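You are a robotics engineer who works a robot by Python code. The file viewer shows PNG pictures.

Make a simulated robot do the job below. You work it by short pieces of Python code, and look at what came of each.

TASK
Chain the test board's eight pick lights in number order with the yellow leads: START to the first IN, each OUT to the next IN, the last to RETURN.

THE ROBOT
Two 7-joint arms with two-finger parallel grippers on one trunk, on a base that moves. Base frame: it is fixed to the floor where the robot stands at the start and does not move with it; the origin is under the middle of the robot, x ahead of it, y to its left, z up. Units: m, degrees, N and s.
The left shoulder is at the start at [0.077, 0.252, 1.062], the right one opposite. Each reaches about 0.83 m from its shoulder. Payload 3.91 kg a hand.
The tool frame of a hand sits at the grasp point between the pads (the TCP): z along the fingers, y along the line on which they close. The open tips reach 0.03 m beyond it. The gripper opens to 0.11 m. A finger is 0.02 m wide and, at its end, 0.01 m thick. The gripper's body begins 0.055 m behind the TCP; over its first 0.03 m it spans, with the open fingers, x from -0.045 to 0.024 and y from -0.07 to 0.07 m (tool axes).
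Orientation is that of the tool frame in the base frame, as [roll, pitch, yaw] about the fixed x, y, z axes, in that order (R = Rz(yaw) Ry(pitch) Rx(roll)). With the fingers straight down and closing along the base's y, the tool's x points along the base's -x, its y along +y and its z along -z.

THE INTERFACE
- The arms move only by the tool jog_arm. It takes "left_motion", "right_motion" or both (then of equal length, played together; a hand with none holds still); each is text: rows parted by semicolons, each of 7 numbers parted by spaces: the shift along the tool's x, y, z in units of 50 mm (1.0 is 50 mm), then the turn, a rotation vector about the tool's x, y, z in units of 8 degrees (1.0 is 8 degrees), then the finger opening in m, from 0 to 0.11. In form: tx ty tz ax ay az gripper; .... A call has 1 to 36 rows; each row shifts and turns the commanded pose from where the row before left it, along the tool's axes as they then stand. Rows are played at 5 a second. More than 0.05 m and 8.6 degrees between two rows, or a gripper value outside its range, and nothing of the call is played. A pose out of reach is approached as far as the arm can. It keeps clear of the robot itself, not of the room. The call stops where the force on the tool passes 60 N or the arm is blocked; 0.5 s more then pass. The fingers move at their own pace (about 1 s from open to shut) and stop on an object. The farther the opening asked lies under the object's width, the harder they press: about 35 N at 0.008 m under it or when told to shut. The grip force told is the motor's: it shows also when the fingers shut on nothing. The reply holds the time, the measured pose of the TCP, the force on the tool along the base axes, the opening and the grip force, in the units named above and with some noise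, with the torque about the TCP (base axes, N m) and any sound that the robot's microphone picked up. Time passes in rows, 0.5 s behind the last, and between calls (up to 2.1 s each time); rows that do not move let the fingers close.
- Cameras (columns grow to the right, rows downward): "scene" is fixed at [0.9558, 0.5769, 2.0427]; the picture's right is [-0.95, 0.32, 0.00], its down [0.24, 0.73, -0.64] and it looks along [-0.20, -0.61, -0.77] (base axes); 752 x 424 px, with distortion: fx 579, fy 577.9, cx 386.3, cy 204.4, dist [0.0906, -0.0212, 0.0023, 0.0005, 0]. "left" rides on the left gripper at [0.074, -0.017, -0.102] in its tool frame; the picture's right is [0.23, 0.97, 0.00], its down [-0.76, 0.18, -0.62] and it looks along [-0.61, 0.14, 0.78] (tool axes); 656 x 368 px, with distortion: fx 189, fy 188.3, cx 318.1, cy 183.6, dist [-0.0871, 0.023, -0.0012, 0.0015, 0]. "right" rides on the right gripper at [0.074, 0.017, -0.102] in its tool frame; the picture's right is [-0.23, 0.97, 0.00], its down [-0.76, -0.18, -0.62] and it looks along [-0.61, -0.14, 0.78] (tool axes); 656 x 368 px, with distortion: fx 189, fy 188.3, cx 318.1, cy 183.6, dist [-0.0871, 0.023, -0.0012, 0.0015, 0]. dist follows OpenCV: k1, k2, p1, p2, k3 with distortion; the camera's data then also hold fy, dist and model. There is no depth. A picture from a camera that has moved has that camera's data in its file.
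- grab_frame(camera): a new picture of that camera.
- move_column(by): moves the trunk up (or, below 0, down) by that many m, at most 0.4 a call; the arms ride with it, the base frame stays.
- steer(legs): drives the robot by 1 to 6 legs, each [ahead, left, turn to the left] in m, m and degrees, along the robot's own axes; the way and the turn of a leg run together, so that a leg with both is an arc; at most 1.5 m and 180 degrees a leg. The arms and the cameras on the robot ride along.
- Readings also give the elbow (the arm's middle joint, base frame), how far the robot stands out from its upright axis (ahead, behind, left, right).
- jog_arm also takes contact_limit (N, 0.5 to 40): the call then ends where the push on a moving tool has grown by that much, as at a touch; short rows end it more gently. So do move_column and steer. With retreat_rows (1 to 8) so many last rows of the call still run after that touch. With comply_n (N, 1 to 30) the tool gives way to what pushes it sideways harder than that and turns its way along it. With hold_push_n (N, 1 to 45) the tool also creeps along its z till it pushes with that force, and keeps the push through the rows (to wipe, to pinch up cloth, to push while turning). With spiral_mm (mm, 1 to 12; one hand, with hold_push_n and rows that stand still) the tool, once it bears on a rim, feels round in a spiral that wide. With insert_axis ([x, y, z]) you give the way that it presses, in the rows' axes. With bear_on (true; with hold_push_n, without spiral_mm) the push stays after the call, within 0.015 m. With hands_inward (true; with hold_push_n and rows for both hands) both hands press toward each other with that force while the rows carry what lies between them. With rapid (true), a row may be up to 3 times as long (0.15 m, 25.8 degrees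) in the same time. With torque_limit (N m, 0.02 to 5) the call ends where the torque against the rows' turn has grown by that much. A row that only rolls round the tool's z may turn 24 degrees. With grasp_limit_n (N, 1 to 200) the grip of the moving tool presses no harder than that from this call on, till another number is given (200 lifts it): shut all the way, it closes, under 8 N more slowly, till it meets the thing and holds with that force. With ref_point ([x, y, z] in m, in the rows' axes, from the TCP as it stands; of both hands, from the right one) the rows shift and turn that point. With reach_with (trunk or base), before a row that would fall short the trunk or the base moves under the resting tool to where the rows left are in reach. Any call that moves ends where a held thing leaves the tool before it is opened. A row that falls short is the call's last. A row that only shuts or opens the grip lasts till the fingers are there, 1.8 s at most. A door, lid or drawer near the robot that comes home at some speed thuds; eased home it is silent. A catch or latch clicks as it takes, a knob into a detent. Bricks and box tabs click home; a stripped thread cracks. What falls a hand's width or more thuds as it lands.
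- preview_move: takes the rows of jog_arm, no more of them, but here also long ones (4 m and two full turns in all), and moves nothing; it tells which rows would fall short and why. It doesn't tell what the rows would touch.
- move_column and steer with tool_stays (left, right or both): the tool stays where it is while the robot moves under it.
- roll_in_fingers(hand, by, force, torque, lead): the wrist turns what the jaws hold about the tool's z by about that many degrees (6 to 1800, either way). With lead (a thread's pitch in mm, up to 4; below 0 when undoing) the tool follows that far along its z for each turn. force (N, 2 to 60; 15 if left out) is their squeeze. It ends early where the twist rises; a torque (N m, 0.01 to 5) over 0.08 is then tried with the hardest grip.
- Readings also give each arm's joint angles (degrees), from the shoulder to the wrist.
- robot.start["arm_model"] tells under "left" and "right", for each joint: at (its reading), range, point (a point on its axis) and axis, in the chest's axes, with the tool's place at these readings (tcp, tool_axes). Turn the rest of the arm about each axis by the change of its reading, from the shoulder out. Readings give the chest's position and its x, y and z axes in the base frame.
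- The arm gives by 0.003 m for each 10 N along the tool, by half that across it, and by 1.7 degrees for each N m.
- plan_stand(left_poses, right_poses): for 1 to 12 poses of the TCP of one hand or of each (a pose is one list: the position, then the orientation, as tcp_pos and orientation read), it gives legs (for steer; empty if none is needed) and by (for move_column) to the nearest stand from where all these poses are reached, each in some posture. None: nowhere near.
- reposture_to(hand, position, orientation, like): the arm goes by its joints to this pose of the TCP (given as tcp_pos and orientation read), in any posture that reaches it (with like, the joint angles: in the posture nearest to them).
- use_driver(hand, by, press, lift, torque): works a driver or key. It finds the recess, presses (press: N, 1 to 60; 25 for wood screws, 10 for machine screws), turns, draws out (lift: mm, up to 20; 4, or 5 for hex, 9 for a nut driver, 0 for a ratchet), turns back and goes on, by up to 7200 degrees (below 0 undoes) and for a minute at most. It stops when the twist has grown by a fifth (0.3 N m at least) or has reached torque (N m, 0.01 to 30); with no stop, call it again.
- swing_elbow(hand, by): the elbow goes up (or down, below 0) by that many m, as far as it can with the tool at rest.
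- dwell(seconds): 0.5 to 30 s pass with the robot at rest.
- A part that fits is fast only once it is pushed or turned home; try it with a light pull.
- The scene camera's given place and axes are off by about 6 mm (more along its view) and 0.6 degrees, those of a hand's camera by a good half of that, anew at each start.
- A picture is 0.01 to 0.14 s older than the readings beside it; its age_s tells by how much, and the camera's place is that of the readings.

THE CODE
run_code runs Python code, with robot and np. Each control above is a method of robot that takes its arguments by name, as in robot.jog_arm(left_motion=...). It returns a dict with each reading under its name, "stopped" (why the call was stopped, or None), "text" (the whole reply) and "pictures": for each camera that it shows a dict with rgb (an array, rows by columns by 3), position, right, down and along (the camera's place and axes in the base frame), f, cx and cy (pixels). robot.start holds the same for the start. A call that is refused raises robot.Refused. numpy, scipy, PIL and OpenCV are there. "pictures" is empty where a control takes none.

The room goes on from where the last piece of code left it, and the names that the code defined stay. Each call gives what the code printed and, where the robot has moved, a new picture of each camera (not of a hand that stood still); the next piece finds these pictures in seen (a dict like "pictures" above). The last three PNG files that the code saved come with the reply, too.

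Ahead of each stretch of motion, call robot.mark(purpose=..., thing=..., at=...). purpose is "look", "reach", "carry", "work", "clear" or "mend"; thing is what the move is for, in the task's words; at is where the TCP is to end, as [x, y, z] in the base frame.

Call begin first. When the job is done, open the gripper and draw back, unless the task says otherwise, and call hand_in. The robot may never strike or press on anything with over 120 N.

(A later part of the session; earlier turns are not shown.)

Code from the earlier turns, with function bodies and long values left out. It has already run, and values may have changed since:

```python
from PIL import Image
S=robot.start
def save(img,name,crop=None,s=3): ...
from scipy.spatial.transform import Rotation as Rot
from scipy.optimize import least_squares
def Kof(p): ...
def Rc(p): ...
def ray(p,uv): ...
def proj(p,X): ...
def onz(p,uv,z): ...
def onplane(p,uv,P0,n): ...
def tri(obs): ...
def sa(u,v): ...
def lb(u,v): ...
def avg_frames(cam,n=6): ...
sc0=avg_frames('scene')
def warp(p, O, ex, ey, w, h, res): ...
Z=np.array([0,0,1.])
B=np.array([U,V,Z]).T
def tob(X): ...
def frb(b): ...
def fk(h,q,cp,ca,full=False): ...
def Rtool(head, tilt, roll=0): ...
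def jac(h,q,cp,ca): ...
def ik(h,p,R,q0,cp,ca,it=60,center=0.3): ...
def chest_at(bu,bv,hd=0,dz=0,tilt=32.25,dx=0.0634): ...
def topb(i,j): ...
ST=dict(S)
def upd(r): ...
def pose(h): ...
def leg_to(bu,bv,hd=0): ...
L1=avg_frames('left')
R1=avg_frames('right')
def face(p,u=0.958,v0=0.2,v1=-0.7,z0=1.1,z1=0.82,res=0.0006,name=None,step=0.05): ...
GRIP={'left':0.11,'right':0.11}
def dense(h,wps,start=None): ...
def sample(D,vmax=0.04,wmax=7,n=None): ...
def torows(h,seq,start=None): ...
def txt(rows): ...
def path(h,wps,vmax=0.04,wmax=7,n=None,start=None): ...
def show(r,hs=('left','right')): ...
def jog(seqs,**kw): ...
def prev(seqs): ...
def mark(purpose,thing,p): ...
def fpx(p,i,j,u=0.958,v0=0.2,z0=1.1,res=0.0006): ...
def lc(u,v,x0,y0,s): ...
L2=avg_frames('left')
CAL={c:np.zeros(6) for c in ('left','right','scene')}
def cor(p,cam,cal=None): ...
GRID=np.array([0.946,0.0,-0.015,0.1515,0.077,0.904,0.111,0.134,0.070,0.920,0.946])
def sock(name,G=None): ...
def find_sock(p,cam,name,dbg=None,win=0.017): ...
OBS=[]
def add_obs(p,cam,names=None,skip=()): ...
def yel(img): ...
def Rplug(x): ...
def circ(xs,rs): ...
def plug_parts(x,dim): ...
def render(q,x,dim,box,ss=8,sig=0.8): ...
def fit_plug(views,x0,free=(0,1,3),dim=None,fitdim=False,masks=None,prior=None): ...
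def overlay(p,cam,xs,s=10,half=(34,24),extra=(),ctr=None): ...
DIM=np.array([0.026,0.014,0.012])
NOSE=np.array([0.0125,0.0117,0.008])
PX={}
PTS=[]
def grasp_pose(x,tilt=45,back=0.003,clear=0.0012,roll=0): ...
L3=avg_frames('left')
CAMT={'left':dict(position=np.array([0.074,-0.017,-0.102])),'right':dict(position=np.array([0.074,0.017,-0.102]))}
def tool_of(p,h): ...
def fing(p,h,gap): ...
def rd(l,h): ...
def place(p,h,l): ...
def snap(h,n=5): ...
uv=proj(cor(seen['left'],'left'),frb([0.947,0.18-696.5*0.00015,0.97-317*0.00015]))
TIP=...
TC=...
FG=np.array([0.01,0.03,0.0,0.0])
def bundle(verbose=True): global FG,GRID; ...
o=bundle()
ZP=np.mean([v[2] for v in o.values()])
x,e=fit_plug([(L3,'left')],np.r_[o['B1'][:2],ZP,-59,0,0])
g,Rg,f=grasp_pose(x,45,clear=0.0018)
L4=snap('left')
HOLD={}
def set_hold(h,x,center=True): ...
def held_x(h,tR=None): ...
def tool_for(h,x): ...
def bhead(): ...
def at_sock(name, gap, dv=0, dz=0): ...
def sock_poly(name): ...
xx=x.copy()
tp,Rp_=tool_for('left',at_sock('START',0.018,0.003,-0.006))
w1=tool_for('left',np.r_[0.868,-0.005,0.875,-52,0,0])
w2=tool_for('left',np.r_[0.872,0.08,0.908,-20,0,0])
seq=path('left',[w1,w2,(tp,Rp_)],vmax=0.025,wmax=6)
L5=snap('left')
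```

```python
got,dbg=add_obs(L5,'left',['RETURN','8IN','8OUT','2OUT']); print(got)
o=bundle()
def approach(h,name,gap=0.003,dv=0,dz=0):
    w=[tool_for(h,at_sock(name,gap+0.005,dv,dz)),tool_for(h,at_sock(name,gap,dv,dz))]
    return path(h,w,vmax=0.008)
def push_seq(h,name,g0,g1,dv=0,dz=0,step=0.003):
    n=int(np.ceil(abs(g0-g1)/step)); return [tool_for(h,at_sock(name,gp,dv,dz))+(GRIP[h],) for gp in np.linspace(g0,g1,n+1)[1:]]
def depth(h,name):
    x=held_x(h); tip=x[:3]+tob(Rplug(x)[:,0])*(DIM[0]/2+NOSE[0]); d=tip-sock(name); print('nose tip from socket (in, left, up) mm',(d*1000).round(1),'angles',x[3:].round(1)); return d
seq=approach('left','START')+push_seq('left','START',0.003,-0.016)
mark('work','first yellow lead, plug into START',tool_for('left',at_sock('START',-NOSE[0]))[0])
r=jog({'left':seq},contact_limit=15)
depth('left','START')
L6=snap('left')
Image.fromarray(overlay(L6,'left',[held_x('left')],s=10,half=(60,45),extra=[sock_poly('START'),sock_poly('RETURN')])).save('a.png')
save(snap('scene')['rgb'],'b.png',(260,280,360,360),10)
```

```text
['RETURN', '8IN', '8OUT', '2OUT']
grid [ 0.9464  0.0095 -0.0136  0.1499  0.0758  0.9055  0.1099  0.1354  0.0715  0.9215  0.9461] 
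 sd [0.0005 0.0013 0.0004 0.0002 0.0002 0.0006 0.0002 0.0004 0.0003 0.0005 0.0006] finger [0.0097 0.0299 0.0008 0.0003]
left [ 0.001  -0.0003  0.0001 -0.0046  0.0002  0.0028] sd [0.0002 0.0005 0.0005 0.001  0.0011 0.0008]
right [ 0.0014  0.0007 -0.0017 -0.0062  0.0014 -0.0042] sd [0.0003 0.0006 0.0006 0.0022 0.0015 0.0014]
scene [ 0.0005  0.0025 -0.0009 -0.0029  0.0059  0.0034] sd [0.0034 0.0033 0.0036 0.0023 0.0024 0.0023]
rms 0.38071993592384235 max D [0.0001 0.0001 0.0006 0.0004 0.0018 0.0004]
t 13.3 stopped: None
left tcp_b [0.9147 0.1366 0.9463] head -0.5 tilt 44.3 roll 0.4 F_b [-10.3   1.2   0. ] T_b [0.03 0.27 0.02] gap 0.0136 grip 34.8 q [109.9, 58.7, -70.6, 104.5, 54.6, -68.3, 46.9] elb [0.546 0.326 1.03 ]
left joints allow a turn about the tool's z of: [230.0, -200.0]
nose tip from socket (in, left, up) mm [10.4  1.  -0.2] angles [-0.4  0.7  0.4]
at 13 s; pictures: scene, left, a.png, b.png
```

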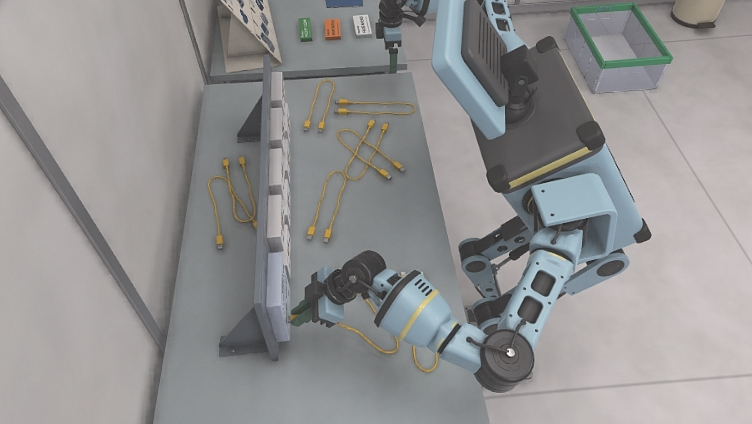

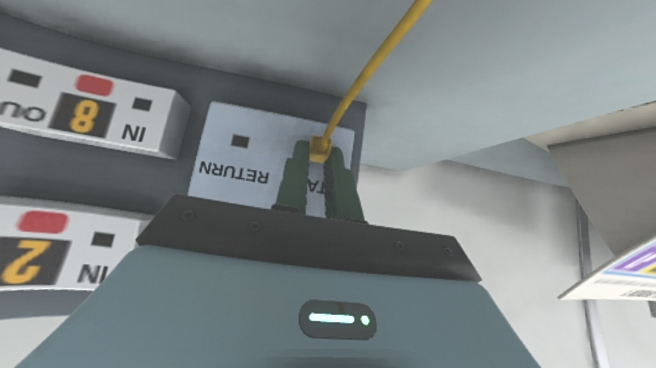

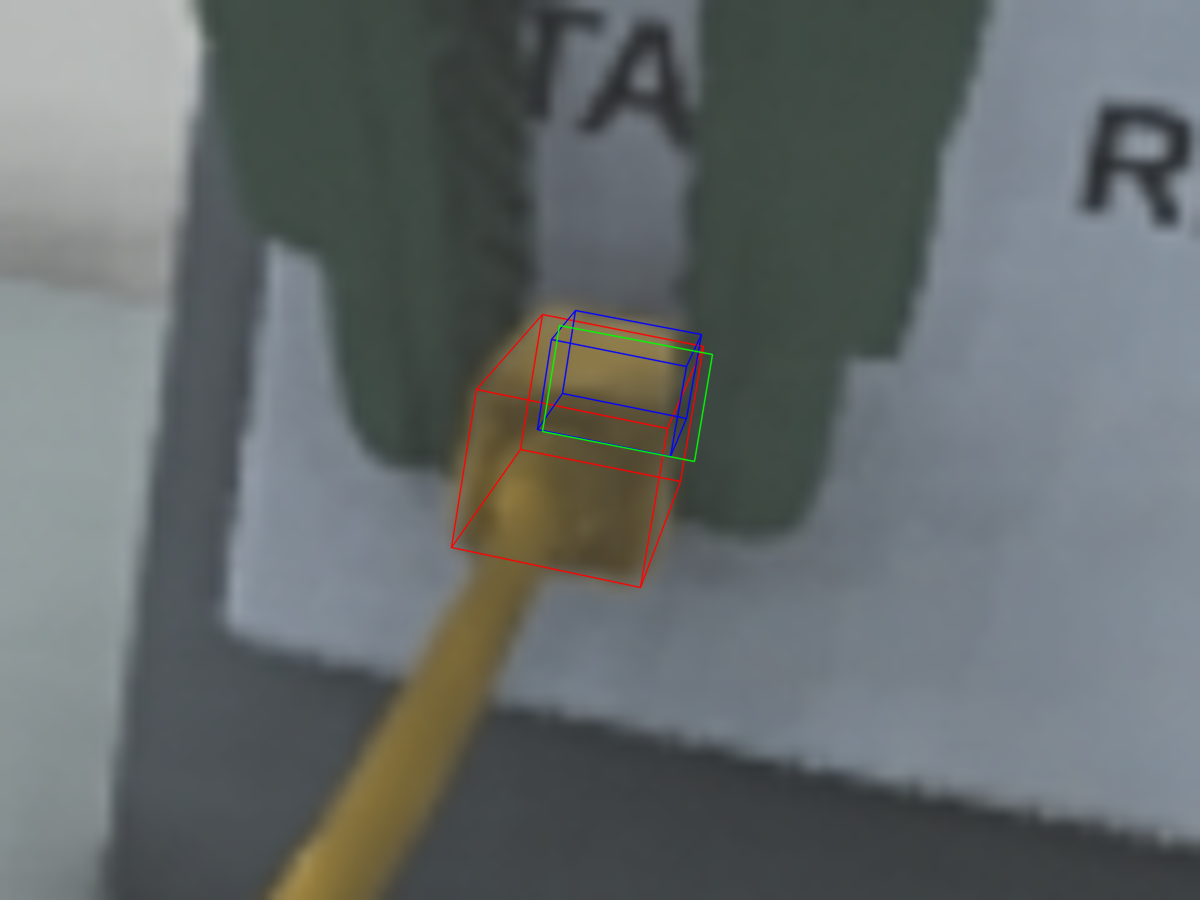

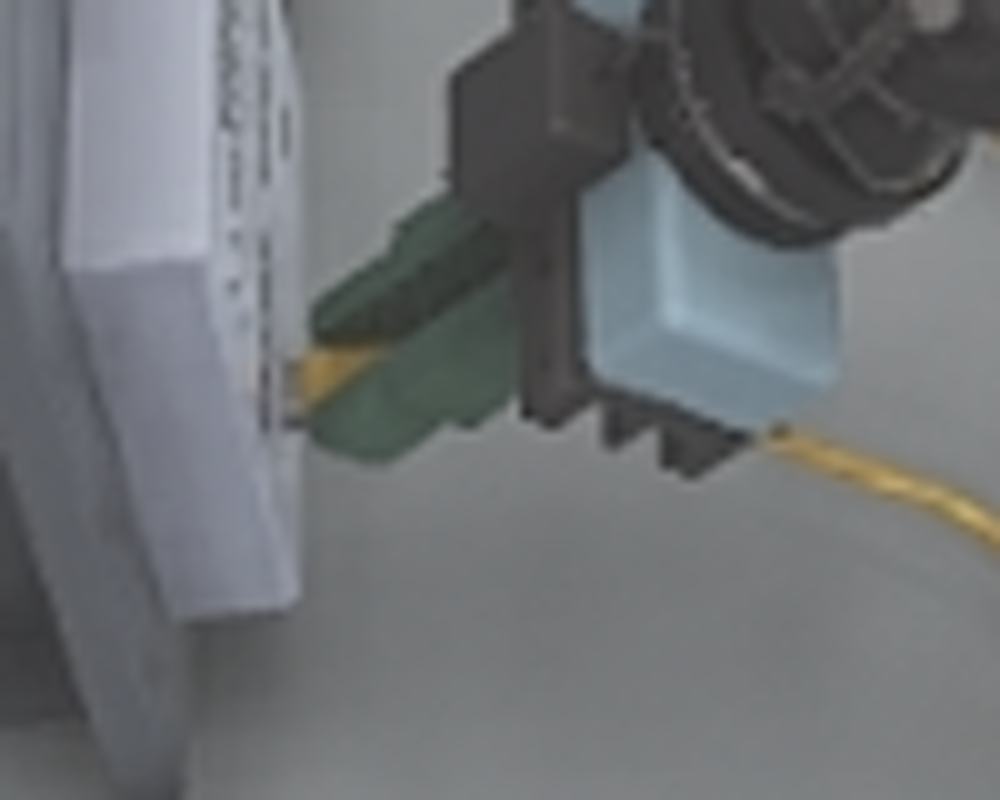

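```python
def rel(h,d_b,n,grip=None):
    p,R=pose(h); return [(p+frb(np.array(d_b))*(i+1)/n,R,GRIP[h] if grip is None else grip) for i in range(n)]
r=jog({'left':rel('left',[0.006,0,0],3)},contact_limit=12)
depth('left','START')
L7=snap('left')
Image.fromarray(overlay(L7,'left',[held_x('left')],s=10,half=(40,30),extra=[sock_poly('START'),sock_poly('RETURN')])).save('a.png')
save(snap('scene')['rgb'],'b.png',(260,280,360,360),10)
```

```text
t 14.1 stopped: None
left tcp_b [0.9193 0.1362 0.9461] head -0.7 tilt 44.0 roll 0.2 F_b [-17.2   1.1  -0.1] T_b [0.03 0.38 0.05] gap 0.0136 grip 34.7 q [110.0, 57.9, -70.5, 103.1, 54.9, -68.3, 46.1] elb [0.549 0.326 1.032]
left joints allow a turn about the tool's z of: [230.0, -200.0]
heard: snap
nose tip from socket (in, left, up) mm [14.8  0.4 -0.6] angles [-0.7  1.   0.2]
at 14 s; pictures: scene, left, a.png, b.png
```

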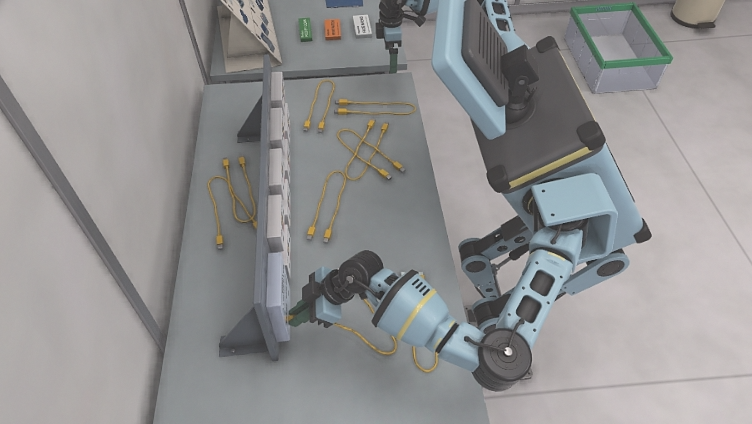

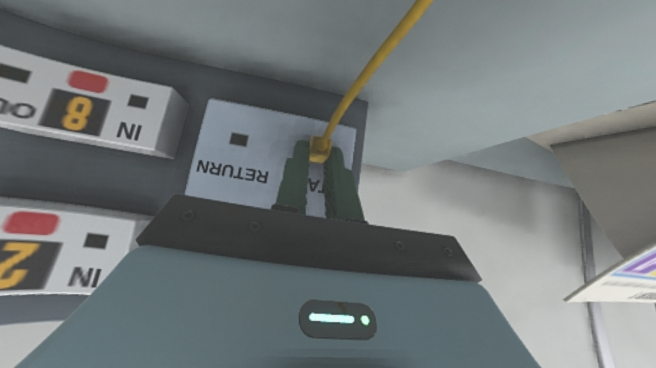

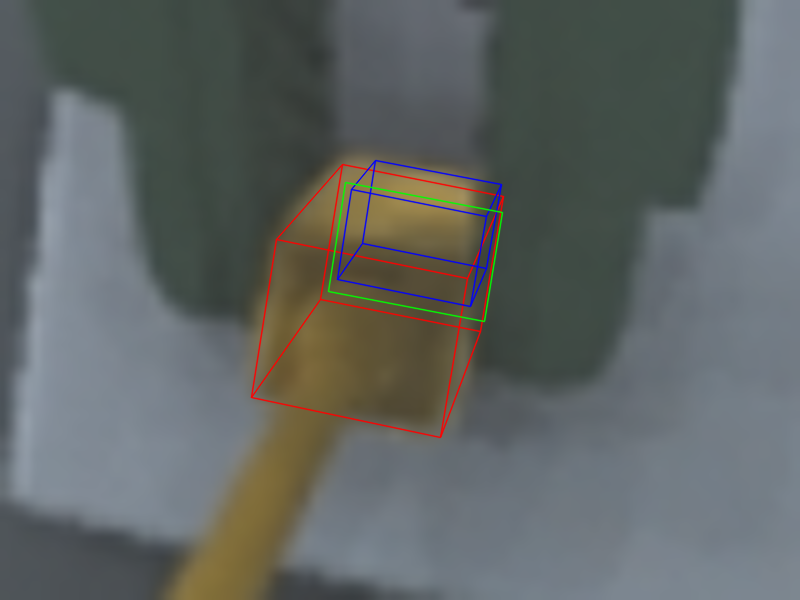

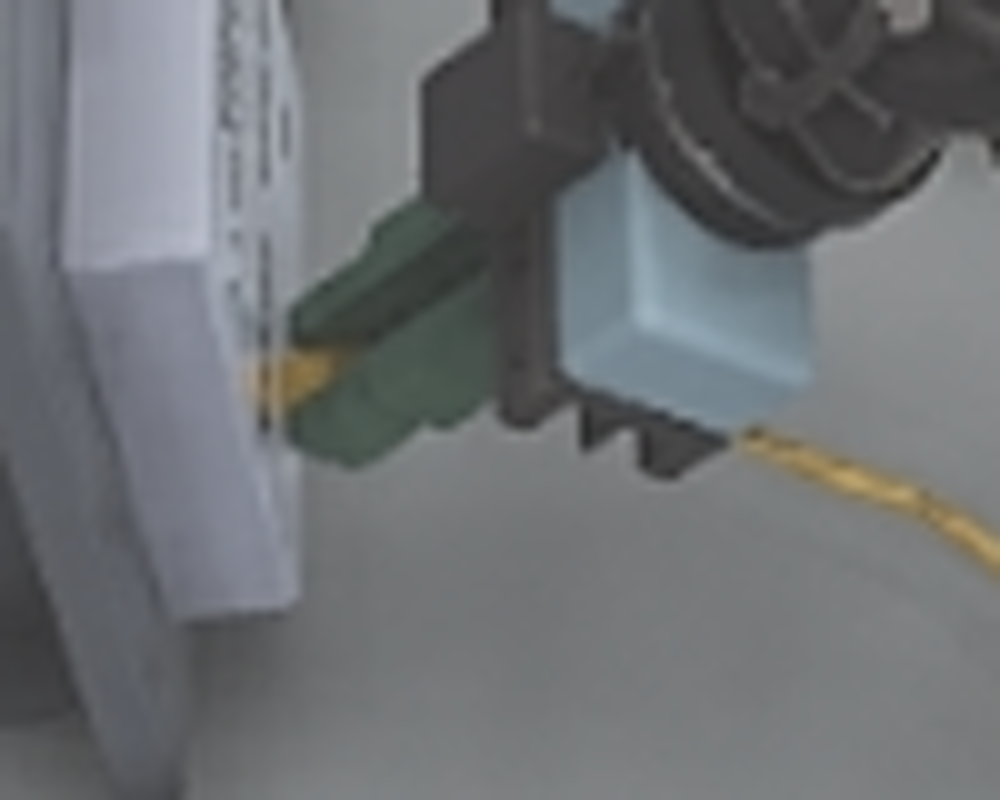

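```python
r=jog({'left':rel('left',[-0.009,0,0],3)})
depth('left','START')
save(snap('scene')['rgb'],'b.png',(260,240,460,400),6)
```

```text
t 14.9 stopped: None
left tcp_b [0.918  0.1358 0.9455] head -0.6 tilt 45.1 roll 0.3 F_b [ 4.2  1.5 -2.1] T_b [ 0.05 -0.09  0.04] gap 0.0136 grip 35.5 q [109.5, 58.7, -70.3, 104.5, 53.7, -67.8, 47.1] elb [0.545 0.329 1.028]
left joints allow a turn about the tool's z of: [230.0, -210.0]
nose tip from socket (in, left, up) mm [14.1  0.  -0.4] angles [-0.6 -0.1  0.3]
at 15 s; pictures: scene, b.png
```

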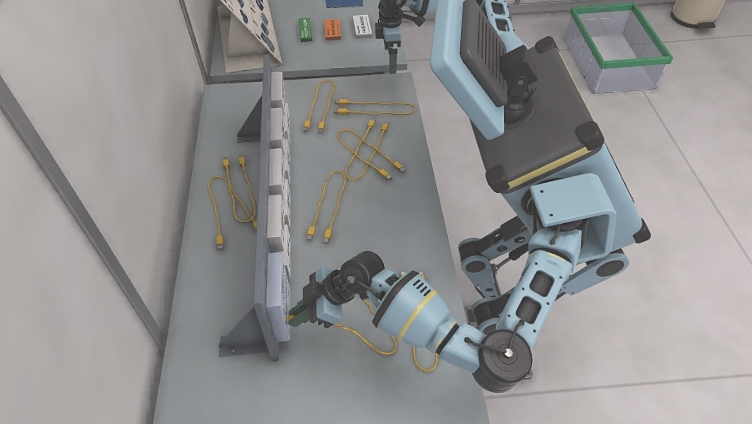

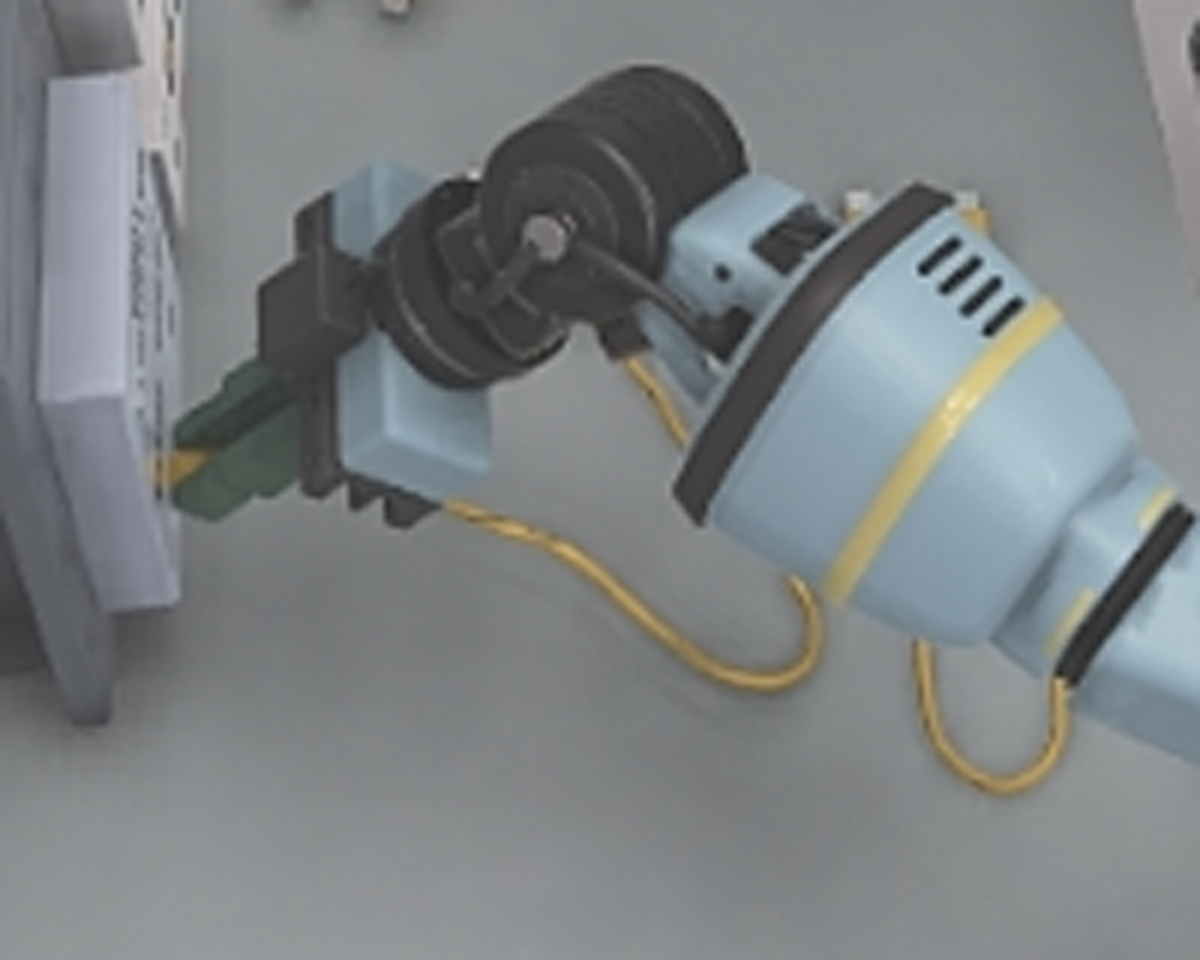

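```python
NOSE[0]=0.014
def release(h,wps,open_to=0.032,vmax=0.035,wmax=7,back=0.03):
    p,R=pose(h); st=(p,R,open_to)
    return [(p,R,open_to)]+path(h,[(p-back*R[:,2],R,open_to)]+wps,vmax,wmax,start=st)
def table_pt(uv,p=None,cam='scene',z=None): return tob(onz(cor(sc0 if p is None else p,cam),uv,ZP if z is None else z))
est=np.r_[table_pt((350,277)),-62,0,0]; print(est)
g,Rg,f=grasp_pose(est)
seq=release('left',[(g+0.065*Z-0.04*f,Rg,0.032)])
prev({'left':seq})
mark('reach','first yellow lead, plug for 1 IN',g)
r=jog({'left':seq})
L8=snap('left'); save(L8['rgb'][::-1,::-1],'a.png',None,2.2)
```

```text
[  0.8069  -0.0051   0.8464 -62.       0.       0.    ]
12 rows: every row is in reach
t 18.9 stopped: None
left tcp_b [0.7777 0.0463 0.9341] head -62.1 tilt 45.1 roll 0.1 F_b [-0.5 -0.6 -1.3] T_b [-0.01  0.02 -0.03] gap 0.032 grip 0.0 q [104.4, 71.2, -67.5, 118.7, 101.3, -54.4, -19.5] elb [0.482 0.364 1.033]
left joints allow a turn about the tool's z of: [150.0, -190.0]
at 19 s; pictures: scene, left, a.png
```

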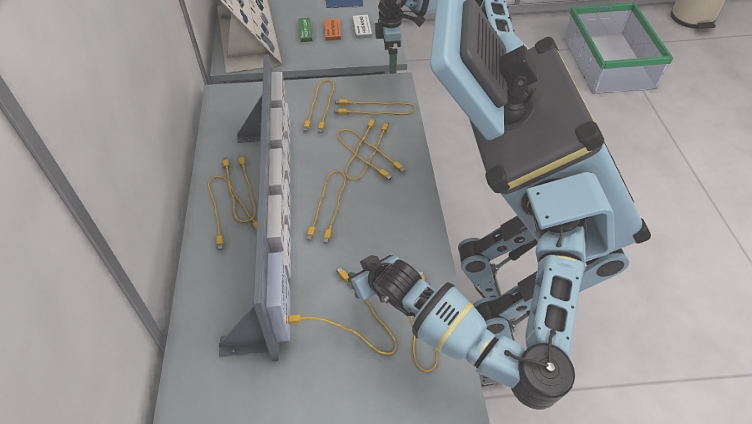

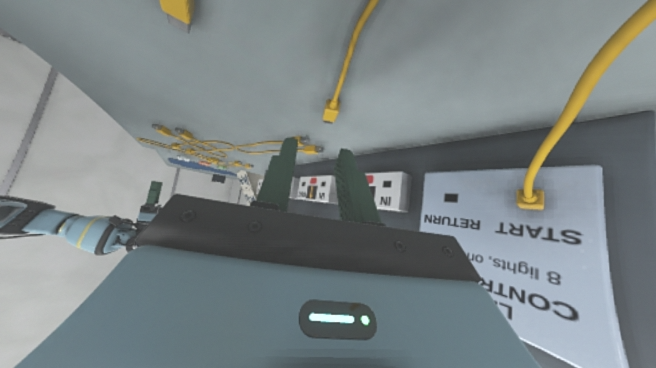

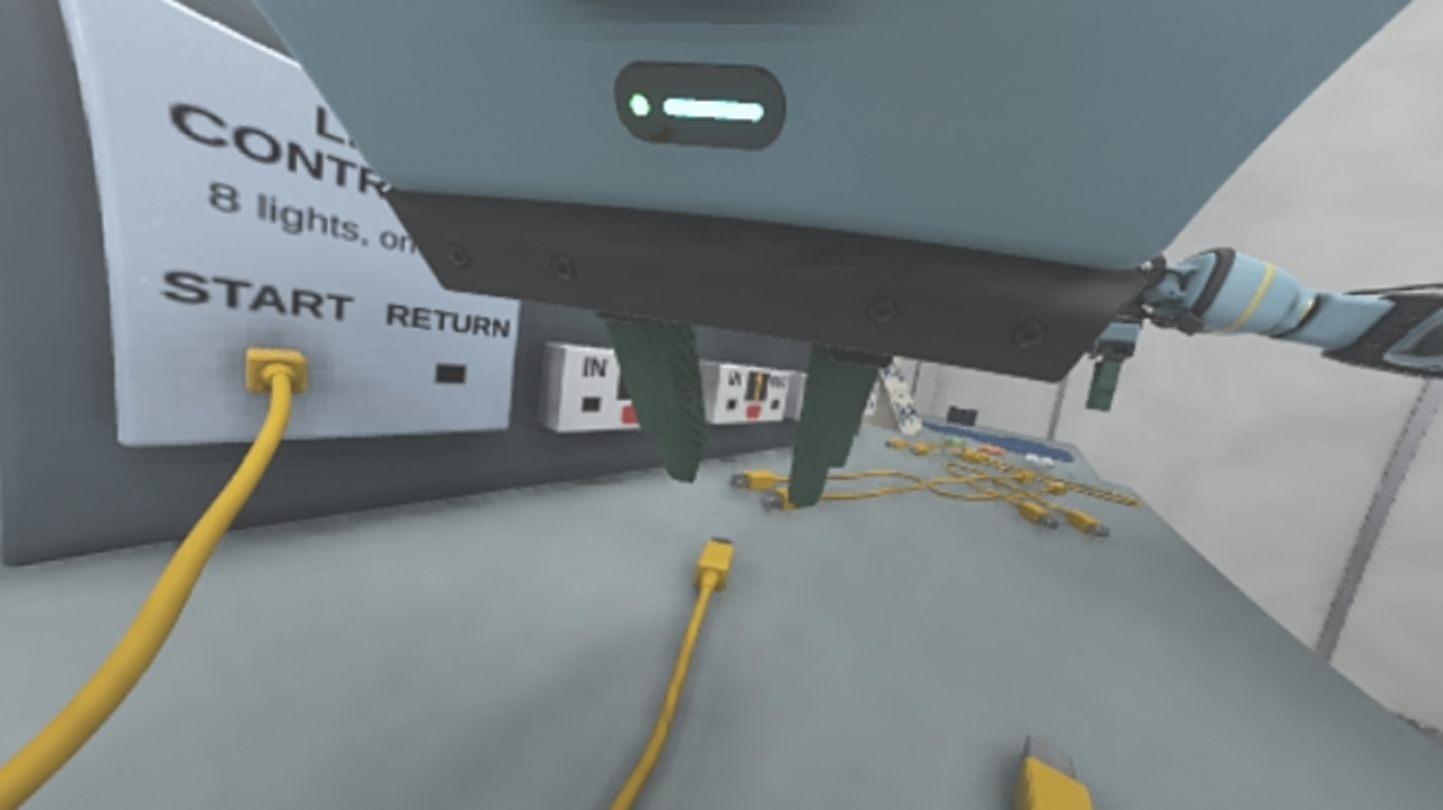

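```python
sc=snap('scene')
xs,d,e=fit_plug([(L3,'left'),(L2,'left'),(L1,'left')],PX['B0'],(0,1,2,3),fitdim=True); print(xs,d,e)
x0=np.r_[table_pt((330,115),L8,'left'),-62,0,0]
x,e=fit_plug([(L8,'left')],x0); print(x,e)
x2,e=fit_plug([(L8,'left')],x,(0,1,3,5)); print(x2,e)
x3,e=fit_plug([(sc,'scene')],x); print(x3,e)
x4,e=fit_plug([(L8,'left'),(sc,'scene')],x,(0,1,2,3,4,5)); print(x4,e)
Image.fromarray(np.hstack([overlay(L8,'left',[x],s=14,half=(24,24)),overlay(sc,'scene',[x],s=14,half=(24,24))])).save('a.png')
```

```text
[  0.8317  -0.038    0.8467 -64.521    0.       0.    ] [0.0249 0.0136 0.0123] 0.077524595
[  0.8223  -0.0102   0.8464 -58.754    0.       0.    ] 0.065037735
[  0.8223  -0.0102   0.8464 -58.7726   0.       0.5149] 0.06313451
[  0.8223  -0.0132   0.8464 -63.177    0.       0.    ] 0.09481378
[  0.8228  -0.0113   0.8461 -59.256   -1.6983  -0.7761] 0.08215703
at 19 s; pictures: a.png
```

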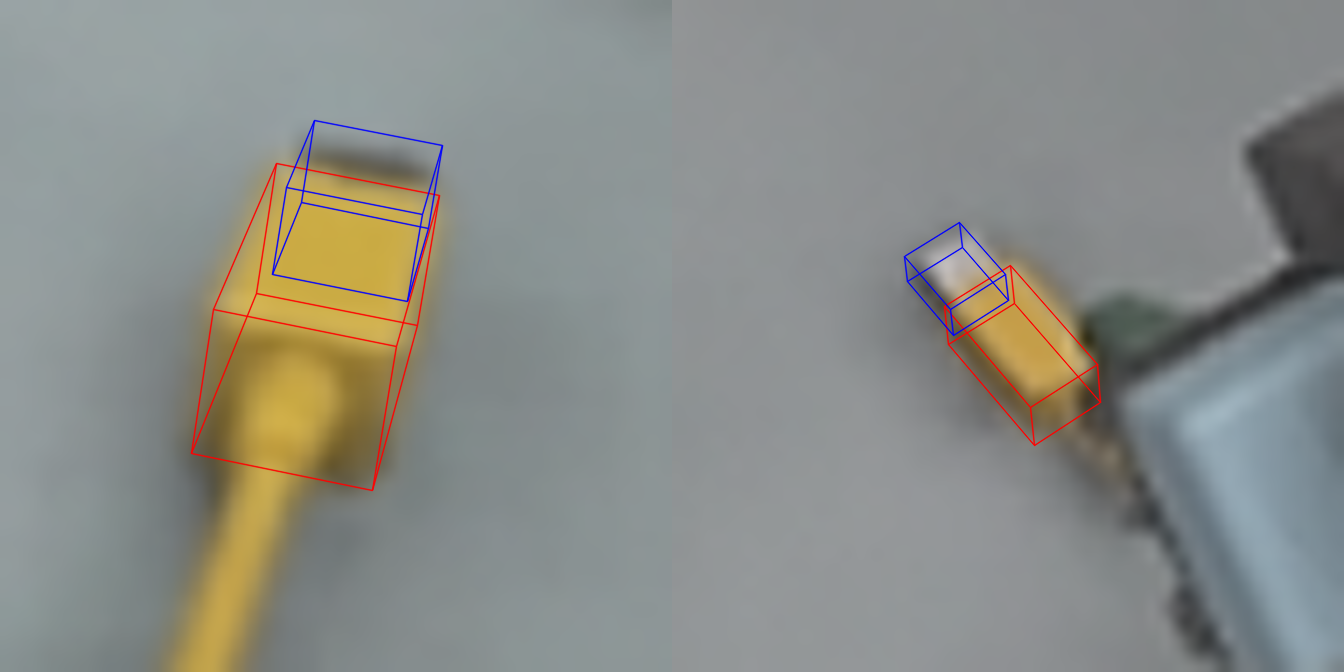

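```python
def pick(h,x,thing,tilt=45,clear=0.0012,via=None,back=0.003,vmax=0.025):
    g,Rg,f=grasp_pose(x,tilt,back=back,clear=clear)
    seq=path(h,(via or [])+[(g+0.02*Z-0.005*f,Rg)],vmax=vmax)
    seq=seq[:-1] if len(seq)>2 else seq
    st=seq[-1]; seq+=path(h,[(g,Rg)],vmax=0.011,start=st)
    seq+=[(g,Rg,0.0)]
    mark('reach',thing,g); r=jog({h:seq})
    xx=np.array(x,float); xx[2]+=0.0003
    ok=(r['stopped'] is None) and 0.0125<ST[h+'_finger_gap']<0.015
    if ok: set_hold(h,xx)
    return ok
def carry(h,name,via,thing,vmax=0.028,wmax=6,gap=0.016,dz=-0.006):
    dv=-0.003 if h=='left' else 0.003
    tp,Rp_=tool_for(h,at_sock(name,gap,dv,dz))
    seq=path(h,[tool_for(h,np.r_[w,0,0][:6]) for w in via]+[(tp,Rp_)],vmax=vmax,wmax=wmax)
    pv=prev({h:seq})
    if 'every row is in reach' not in pv['text']: return None
    mark('carry',thing,tp); r=jog({h:seq})
    p=snap(h)
    Image.fromarray(overlay(p,h,[held_x(h)],s=10,half=(55,40),extra=[sock_poly(name)])).save('a.png')
    print('held',held_x(h)); return p
x=np.r_[0.8225,-0.0106,ZP,-59,0,0]
if pick('left',x,'first yellow lead, plug for 1 IN'):
    L9=carry('left','1IN',[[0.826,-0.022,0.875,-55],[0.86,-0.13,0.897,-18]],'first yellow lead, plug to 1 IN')
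```

```text
t 21.2 stopped: None
left tcp_b [0.8142 0.0032 0.8704] head -58.9 tilt 45.0 roll -0.0 F_b [ 0.9 -0.2  0.7] T_b [-0.    0.02  0.01] gap 0.014 grip 34.8 q [99.4, 61.3, -71.6, 113.4, 87.7, -48.1, -11.9] elb [0.524 0.335 0.996]
left joints allow a turn about the tool's z of: [160.0, -180.0]
hold [0.0054 0.     0.0282] axis angle 45.0
12 rows: every row is in reach
t 24.0 stopped: None
left tcp_b [ 0.8856 -0.1662  0.9246] head -0.7 tilt 45.1 roll 0.2 F_b [-0.4  0.2 -0.6] T_b [ 0.03 -0.01 -0.04] gap 0.014 grip 35.3 q [110.8, 17.4, -77.0, 100.2, 36.5, -91.0, 74.9] elb [0.672 0.129 1.004]
left joints allow a turn about the tool's z of: [280.0, -150.0]
held [ 0.9018 -0.1663  0.9009 -0.6879 -0.1004  0.2118]
at 24 s; pictures: scene, left, a.png
```

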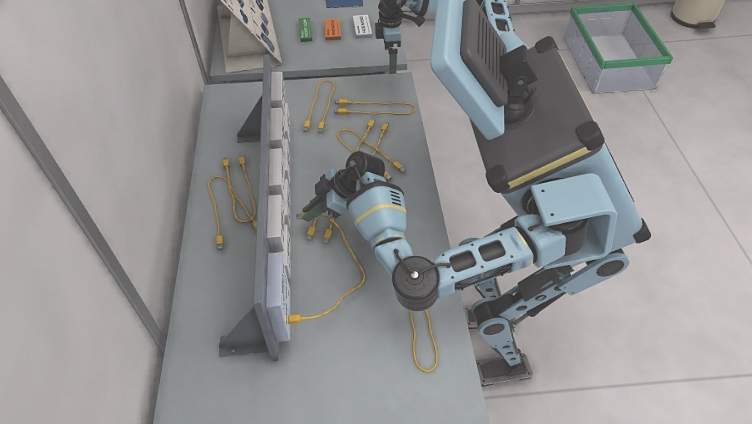

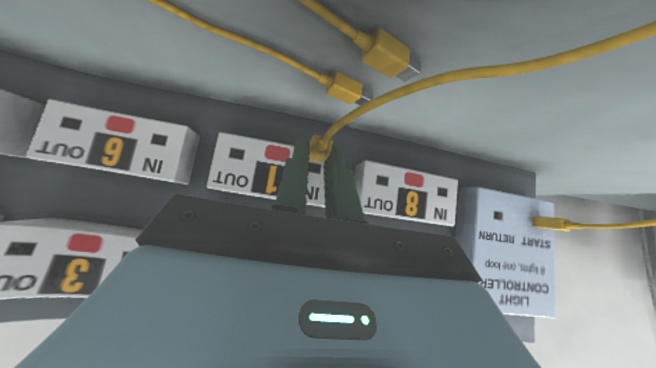

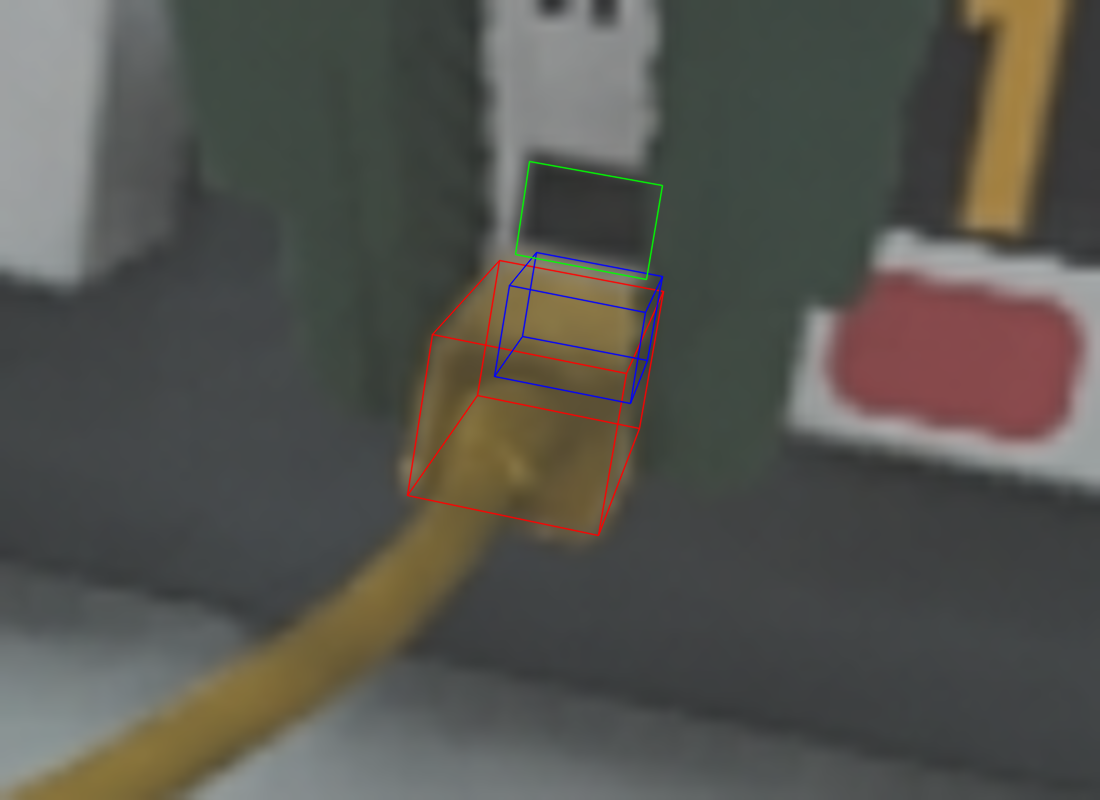

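```python
got,dbg=add_obs(L9,'left',['RETURN','8IN','8OUT','1OUT','6IN','6OUT','3OUT']); print(got)
got,dbg=add_obs(L8,'left',['RETURN','8IN','1IN','1OUT']); print(got)
o=bundle()
def insert(h,name,thing,dv=0,dz=0):
    mark('work',thing,tool_for(h,at_sock(name,-NOSE[0]))[0])
    r=jog({h:approach(h,name,0.003,dv,dz)+push_seq(h,name,0.003,-0.005,dv,dz)},contact_limit=7)
    d=depth(h,name)
    if r['stopped'] or d[0]<0.0025: print('NOT IN'); return False
    return home(h,name)
def home(h,name):
    d=depth(h,name); F=-tob(ST[h+'_contact_force'])[0]
    need=0.0145+0.0062-d[0]-max(F,0)*0.0004
    a=np.radians(bhead()); f=np.array([np.cos(a),np.sin(a),0])
    r=jog({h:rel(h,f*need,max(2,int(np.ceil(need/0.004))))},contact_limit=26); d=depth(h,name)
    if 'snap' not in r['text']: print('NO SNAP'); return False
    F=-tob(ST[h+'_contact_force'])[0]
    r=jog({h:rel(h,-f*(0.0022+max(F,0)*0.0004),2)}); d2=depth(h,name)
    return d2[0]>d[0]-0.002
ok=insert('left','1IN','first yellow lead, plug into 1 IN'); print(ok)
```

```text
['RETURN', '8IN', '8OUT', '1OUT', '6IN', '6OUT', '3OUT']
['RETURN', '8IN', '1IN', '1OUT']
grid [ 0.9468  0.0093 -0.0134  0.1498  0.0759  0.9057  0.1099  0.1357  0.0718  0.9216  0.9468] 
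 sd [0.0004 0.0011 0.0003 0.0002 0.0001 0.0005 0.0002 0.0004 0.0003 0.0005 0.0004] finger [0.0097 0.0296 0.0007 0.0003]
left [ 0.001  -0.0003  0.0003 -0.0051  0.0004  0.0027] sd [0.0002 0.0005 0.0004 0.0008 0.0009 0.0006]
right [ 0.0014  0.0007 -0.0015 -0.0071  0.0015 -0.0042] sd [0.0003 0.0006 0.0006 0.0021 0.0014 0.0013]
scene [ 0.0004  0.0024 -0.0018 -0.0031  0.0058  0.0033] sd [0.0034 0.0033 0.0036 0.0023 0.0024 0.0023]
rms 0.42956974823406774 max D [0.0003 0.0007 0.0006 0.0009 0.0014 0.0004]
t 25.7 stopped: None
left tcp_b [ 0.9057 -0.1629  0.9294] head -0.8 tilt 45.0 roll -0.3 F_b [-2.2  0.   2.4] T_b [ 0.04 -0.05  0.  ] gap 0.0139 grip 35.2 q [111.2, 17.0, -75.9, 95.8, 37.1, -88.2, 72.0] elb [0.673 0.125 1.005]
left joints allow a turn about the tool's z of: [280.0, -150.0]
nose tip from socket (in, left, up) mm [ 3.5 -0.4  0. ] angles [-0.8 -0.  -0.3]
nose tip from socket (in, left, up) mm [ 3.5 -0.4  0. ] angles [-0.8 -0.  -0.3]
t 27.0 stopped: None
left tcp_b [ 0.9164 -0.1622  0.9291] head -0.3 tilt 44.2 roll -0.1 F_b [-16.2   3.3   0.3] T_b [0.04 0.36 0.08] gap 0.0139 grip 35.2 q [111.5, 15.9, -75.5, 92.3, 38.0, -87.3, 70.2] elb [0.676 0.119 1.009]
left joints allow a turn about the tool's z of: [270.0, -150.0]
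heard: snap
nose tip from socket (in, left, up) mm [13.9  0.8 -0.9] angles [-0.3  0.8 -0.1]
t 27.8 stopped: None
left tcp_b [ 0.9154 -0.1629  0.9294] head -0.3 tilt 45.0 roll -0.3 F_b [ 2.7 -0.7  1.3] T_b [-0.   -0.08 -0.06] gap 0.0139 grip 35.1 q [111.2, 16.3, -75.5, 93.6, 36.9, -87.4, 71.0] elb [0.676 0.122 1.006]
left joints allow a turn about the tool's z of: [280.0, -150.0]
nose tip from socket (in, left, up) mm [13.2 -0.1  0. ] angles [-0.3 -0.  -0.3]
True
at 28 s; pictures: scene, left
```

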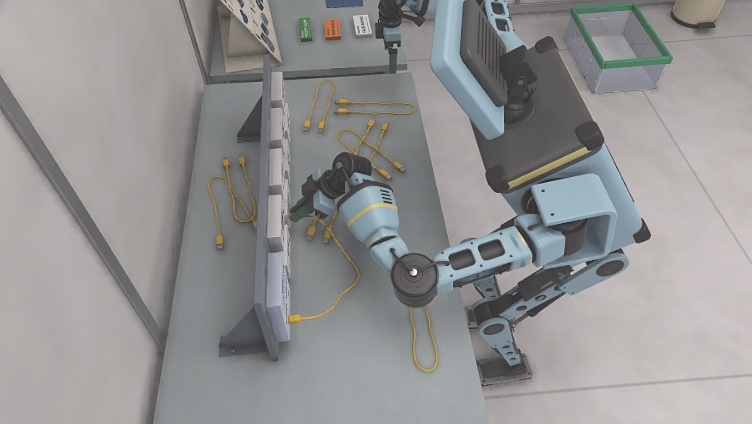

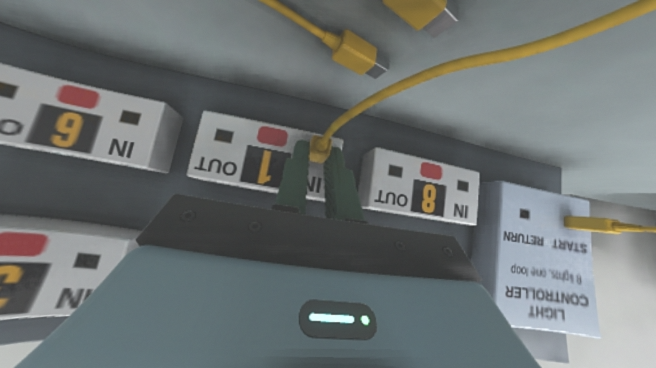

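```python
q=cor(TC['left'],'left')
for uv in ((136,243),(481,280),(174,195),(455,237)):
    print(uv,onplane(q,uv,[0.024,0,0],np.array([1.,0,0])))
for k in PX:
    if k in o: PX[k][:2]=o[k][:2]
ZP=np.mean([v[2] for v in o.values()]); ZT=ZP-0.006; print(ZP)
for k in PX: PX[k][2]=ZP
for k in ('C0','C1'):
    x,e=fit_plug([(L9,'left'),(L2,'left')],PX[k]); print(k,x,e); PX[k]=x
def chest(): return np.array(ST['chest position']),ST['chest axes']
QF=[105,55,-70,105,70,-60,20]
def reach(h,items,ch=None,q0=None):
    cp,ca=chest() if ch is None else ch; q=QF if q0 is None else q0
    for nm,(p,R) in items:
        q,e,mg,pts=ik(h,p,R,q,cp,ca); print(h,nm,'err %.4f margin %.0f'%(e,mg),q.round(),'elbow',tob(pts[3]).round(3),'wrist',tob(pts[5]).round(3))
GP=lambda k:(k,grasp_pose(PX[k])[:2]); SP=lambda n:(n,tool_for('left',at_sock(n,-0.02)))
reach('left',[GP('C1'),SP('1OUT'),GP('C0'),SP('2IN')])
reach('right',[GP('C1'),SP('1OUT'),GP('C0'),SP('2IN'),GP('D1'),SP('2OUT'),GP('D0'),SP('3IN'),GP('G1'),SP('4OUT'),GP('F0'),SP('5OUT')])
```

```text
(136, 243) [ 0.024  -0.0531 -0.0759]
(481, 280) [ 0.024   0.0536 -0.0752]
(174, 195) [ 0.024  -0.0536 -0.0573]
(455, 237) [ 0.024   0.0543 -0.0571]
0.8469964046713726
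C0 [ 0.8561 -0.1399  0.847  72.6714  0.      0.    ] 0.19791475
C1 [ 0.8981 -0.1542  0.847  72.9875  0.      0.    ] 0.19131367
left C1 err 0.0000 margin 5 [ 121.  -15. -103.   43.   63. -110.  127.] elbow [ 0.665 -0.059  1.049] wrist [ 0.854 -0.299  1.005]
left 1OUT err 0.0000 margin 28 [119.   5. -85.  81.  42. -83.  77.] elbow [0.685 0.053 1.044] wrist [ 0.787 -0.238  1.064]
left C0 err 0.0000 margin 7 [ 129.   -8. -112.   64.   79. -108.  141.] elbow [ 0.676 -0.02   1.088] wrist [ 0.811 -0.285  1.005]
left 2IN err 0.0000 margin 32 [126.  38. -76. 100.  57. -83.  60.] elbow [0.63  0.238 1.087] wrist [ 0.789 -0.012  1.174]
right C1 err 0.0000 margin 42 [100.  19. -65.  81.  81. -60. -21.] elbow [ 0.656 -0.529  0.95 ] wrist [ 0.854 -0.299  1.005]
right 1OUT err 0.0000 margin 31 [116.  18. -82.  93.  41. -84.  75.] elbow [ 0.675 -0.524  1.032] wrist [ 0.787 -0.238  1.064]
right C0 err 0.0000 margin 45 [101.  22. -70.  91.  77. -57. -10.] elbow [ 0.652 -0.544  0.954] wrist [ 0.811 -0.284  1.005]
right 2IN err 0.0470 margin 0 [133. -23. -82.  37.  53. -80.  65.] elbow [ 0.64  -0.291  1.122] wrist [ 0.815 -0.043  1.179]
right D1 err 0.0000 margin 27 [100.  47. -70. 104. 120. -88. -79.] elbow [ 0.583 -0.674  0.978] wrist [ 0.791 -0.448  1.005]
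right 2OUT err 0.0000 margin 14 [132.  -9. -83.  63.  53. -85.  71.] elbow [ 0.67  -0.368  1.12 ] wrist [ 0.789 -0.088  1.174]
right D0 err 0.0000 margin 29 [ 95.  57. -66. 115. 120. -83. -74.] elbow [ 0.537 -0.713  0.979] wrist [ 0.739 -0.482  1.005]
right 3IN err 0.0000 margin 29 [128.  29. -79.  97.  55. -86.  67.] elbow [ 0.655 -0.581  1.101] wrist [ 0.786 -0.312  1.174]
right G1 err 0.0000 margin 32 [ 93.  53. -48.  65. 109. -83. -71.] elbow [ 0.55  -0.702  0.973] wrist [ 0.857 -0.711  1.005]
right 4OUT err 0.0000 margin 40 [101.  58. -61. 104.  50. -69.  45.] elbow [ 0.541 -0.716  1.002] wrist [ 0.784 -0.537  1.064]
right F0 err 0.0000 margin 14 [ 79.  87. -57. 130.  41. -60.  66.] elbow [ 0.394 -0.779  1.044] wrist [ 0.636 -0.591  1.005]
right 5OUT err 0.0000 margin 37 [117.  56. -63. 100.  61. -78.  41.] elbow [ 0.558 -0.711  1.056] wrist [ 0.784 -0.537  1.174]
at 28 s; pictures: none, as the robot has not moved
```

```python
PLUGGED=['START','1IN']
def boxpts(x0,x1,y0,y1,z0,z1,n=5):
    g=np.array(np.meshgrid(np.linspace(x0,x1,n),np.linspace(y0,y1,n*2+1),np.linspace(z0,z1,n))).reshape(3,-1).T; return g
def hand_pts(h,gap):
    cy=-0.017 if h=='left' else 0.017
    return {'finger':np.vstack([boxpts(-.01,.01,s*gap/2,s*(gap/2+.011),0.0,0.03,3) for s in(1,-1)]+[boxpts(-.011,.011,s*gap/2,s*(gap/2+.017),-0.055,0.005,4) for s in(1,-1)]),
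      'rail':boxpts(-.028,.024,-.054,.054,-.1,-.055),'motor':boxpts(-.045,-.02,-.016,.016,-.092,-.058),'cam':boxpts(.066,.098,cy-.02,cy+.02,-.122,-.094,3),'wrist':boxpts(-.036,.036,-.036,.036,-.225,-.1)}
def dbox(P,lo,hi): return np.linalg.norm(np.maximum(np.maximum(np.array(lo)-P,P-np.array(hi)),0),axis=1).min()
def obstacles(skip=()):
    ob={'table':([0.55,-0.85,0],[1.23,0.45,ZT]),'plate':([0.975,-0.64,0.8],[1.0,0.2,1.082]),'mods':([0.9445,-0.57,0.885],[0.98,0.17,1.06])}
    for n in PLUGGED:
        if n not in skip: s=sock(n); ob[n]=(s+[-0.038,-0.008,-0.007],s+[0,0.008,0.007])
    return ob
def check(h,seq,skip=(),lim=0.02):
    out={}
    for i,(p,R,g) in enumerate(seq):
        for part,pts in hand_pts(h,max(g,0.014)).items():
            P=tob(pts@R.T+p)
            for n,(lo,hi) in obstacles(skip).items():
                d=dbox(P,lo,hi)
                if d<lim and d<out.get((part,n),(9,))[0]: out[(part,n)]=(round(float(d),4),i)
    print('close:',out)
xc=PX['C1'].copy(); xc[3]=67
g,Rg,f=grasp_pose(xc)
pre=g-0.04*Rg[:,2]-0.008*f
seq=release('left',[(frb([0.862,-0.185,0.945]),Rtool(25,45),0.03),(pre,Rg,0.028)],open_to=0.03)
check('left',seq+[(g,Rg,0.028)]); print(tob(pre))
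pv=prev({'left':seq+[(g,Rg,0.028)]})
if 'every row is in reach' in pv['text']:
    mark('reach','second yellow lead, plug for 1 OUT',g)
    r=jog({'left':seq})
    p=snap('left'); x,e=fit_plug([(p,'left')],PX['C1']); print(x,e)
    Image.fromarray(overlay(p,'left',[x],s=8,half=(80,55))).save('a.png')
```

```text
close: {('finger', 'mods'): (0.0007, 0), ('finger', '1IN'): (0.0068, 0), ('finger', 'table'): (0.0012, 13), ('rail', 'mods'): (0.0108, 13)}
[ 0.8772 -0.2034  0.8988]
14 rows: left hand would fall short: row 13 (row 13: the arm would meet the robot's body; short by 0.005 m and 3.0 degrees; another posture of the arm reaches the last pose; with reach_with the robot looks for a place from which the rows are in reach)
at 28 s; pictures: scene
```

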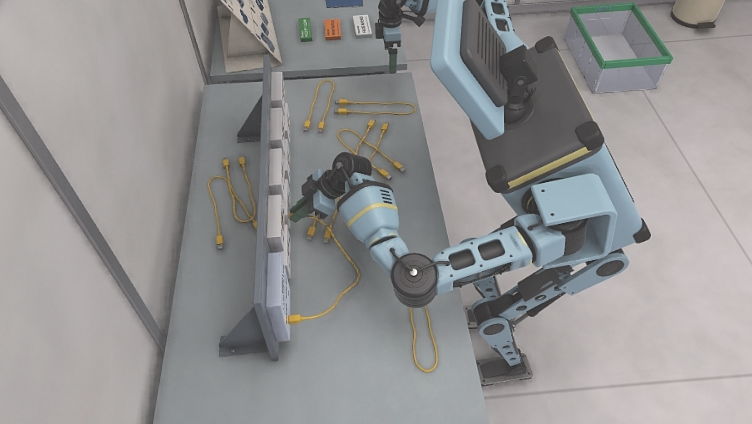

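```python
def shift(seq,d): return [(p+frb(d),R,g) for p,R,g in seq]
for dv in (0.06,0.09):
    for du in (0,):
        d=np.array([du,dv,0])
        x0=PX['C0'].copy(); x0[1]-=0.04; g0,R0_,f0=grasp_pose(x0)
        sq=release('left',[(frb([0.862,-0.185,0.945]+d),Rtool(25,45),0.03),(pre+frb(d),Rg,0.028),(g+frb(d),Rg),(g0+frb(d)-0.04*R0_[:,2],R0_),(g0+frb(d),R0_)],open_to=0.03)
        print(dv); prev({'left':sq})
ch=chest_at(0.275,-0.285)
reach('left',[GP('C1'),SP('1OUT'),GP('C0'),SP('2IN'),GP('A1'),SP('2OUT'),GP('A0'),SP('3IN')],ch)
reach('right',[GP('D0'),SP('3OUT'),GP('D1'),SP('4IN'),GP('G1'),SP('4OUT'),GP('F0'),SP('5OUT'),SP('6IN')],ch)
save(R1['rgb'],'a.png',(425,90,575,195),10)
save(sc0['rgb'],'b.png',(325,110,415,190),12)
```

```text
0.06
18 rows: every row is in reach
0.09
18 rows: every row is in reach
left C1 err 0.0000 margin 9 [ 128.    2. -111.   67.   72. -106.  135.] elbow [ 0.688 -0.051  1.084] wrist [ 0.854 -0.299  1.005]
left 1OUT err 0.0000 margin 32 [118.  20. -84.  95.  43. -83.  75.] elbow [0.678 0.05  1.039] wrist [ 0.787 -0.238  1.064]
left C0 err 0.0000 margin 9 [ 133.    7. -114.   82.   78. -106.  144.] elbow [ 0.686 -0.022  1.108] wrist [ 0.811 -0.285  1.005]
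left 2IN err 0.0000 margin 35 [122.  50. -71. 102.  59. -80.  50.] elbow [0.592 0.203 1.071] wrist [ 0.789 -0.012  1.174]
left A1 err 0.0000 margin 31 [ 80.  81. -54. 113. 126. -74. -78.] elbow [0.424 0.292 1.023] wrist [0.705 0.165 1.005]
left 2OUT err 0.0000 margin 31 [125.  40. -74. 102.  57. -84.  58.] elbow [0.628 0.159 1.082] wrist [ 0.788 -0.088  1.174]
left A0 err 0.0000 margin 26 [ 85.  88. -63. 118. 130. -72. -84.] elbow [0.392 0.299 1.05 ] wrist [0.671 0.175 1.005]
left 3IN err 0.0000 margin 28 [131.   6. -82.  81.  54. -87.  73.] elbow [ 0.685 -0.026  1.118] wrist [ 0.786 -0.311  1.174]
right D0 err 0.0000 margin 28 [ 95.  44. -67. 116. 113. -79. -62.] elbow [ 0.591 -0.748  0.955] wrist [ 0.739 -0.482  1.005]
right 3OUT err 0.0000 margin 29 [129.  27. -80.  97.  56. -86.  69.] elbow [ 0.662 -0.662  1.104] wrist [ 0.786 -0.387  1.174]
right D1 err 0.0000 margin 31 [100.  35. -70. 102. 115. -84. -69.] elbow [ 0.626 -0.705  0.961] wrist [ 0.791 -0.448  1.005]
right 4IN err 0.0000 margin 35 [112.  39. -76. 105.  43. -80.  66.] elbow [ 0.629 -0.724  1.019] wrist [ 0.785 -0.461  1.064]
right G1 err 0.0000 margin 40 [ 91.  51. -50.  79. 106. -75. -58.] elbow [ 0.559 -0.782  0.961] wrist [ 0.857 -0.711  1.005]
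right 4OUT err 0.0000 margin 37 [106.  49. -69. 107.  45. -76.  57.] elbow [ 0.589 -0.769  1.005] wrist [ 0.784 -0.537  1.064]
right F0 err 0.0000 margin 7 [ 90.  73. -67. 137.  35. -77.  76.] elbow [ 0.465 -0.848  1.006] wrist [ 0.636 -0.591  1.005]
right 5OUT err 0.0000 margin 33 [123.  48. -71. 104.  58. -82.  54.] elbow [ 0.6   -0.764  1.073] wrist [ 0.784 -0.537  1.174]
right 6IN err 0.0000 margin 31 [118.  16. -84.  92.  42. -84.  77.] elbow [ 0.683 -0.601  1.04 ] wrist [ 0.786 -0.312  1.064]
at 28 s; pictures: scene, a.png, b.png
```

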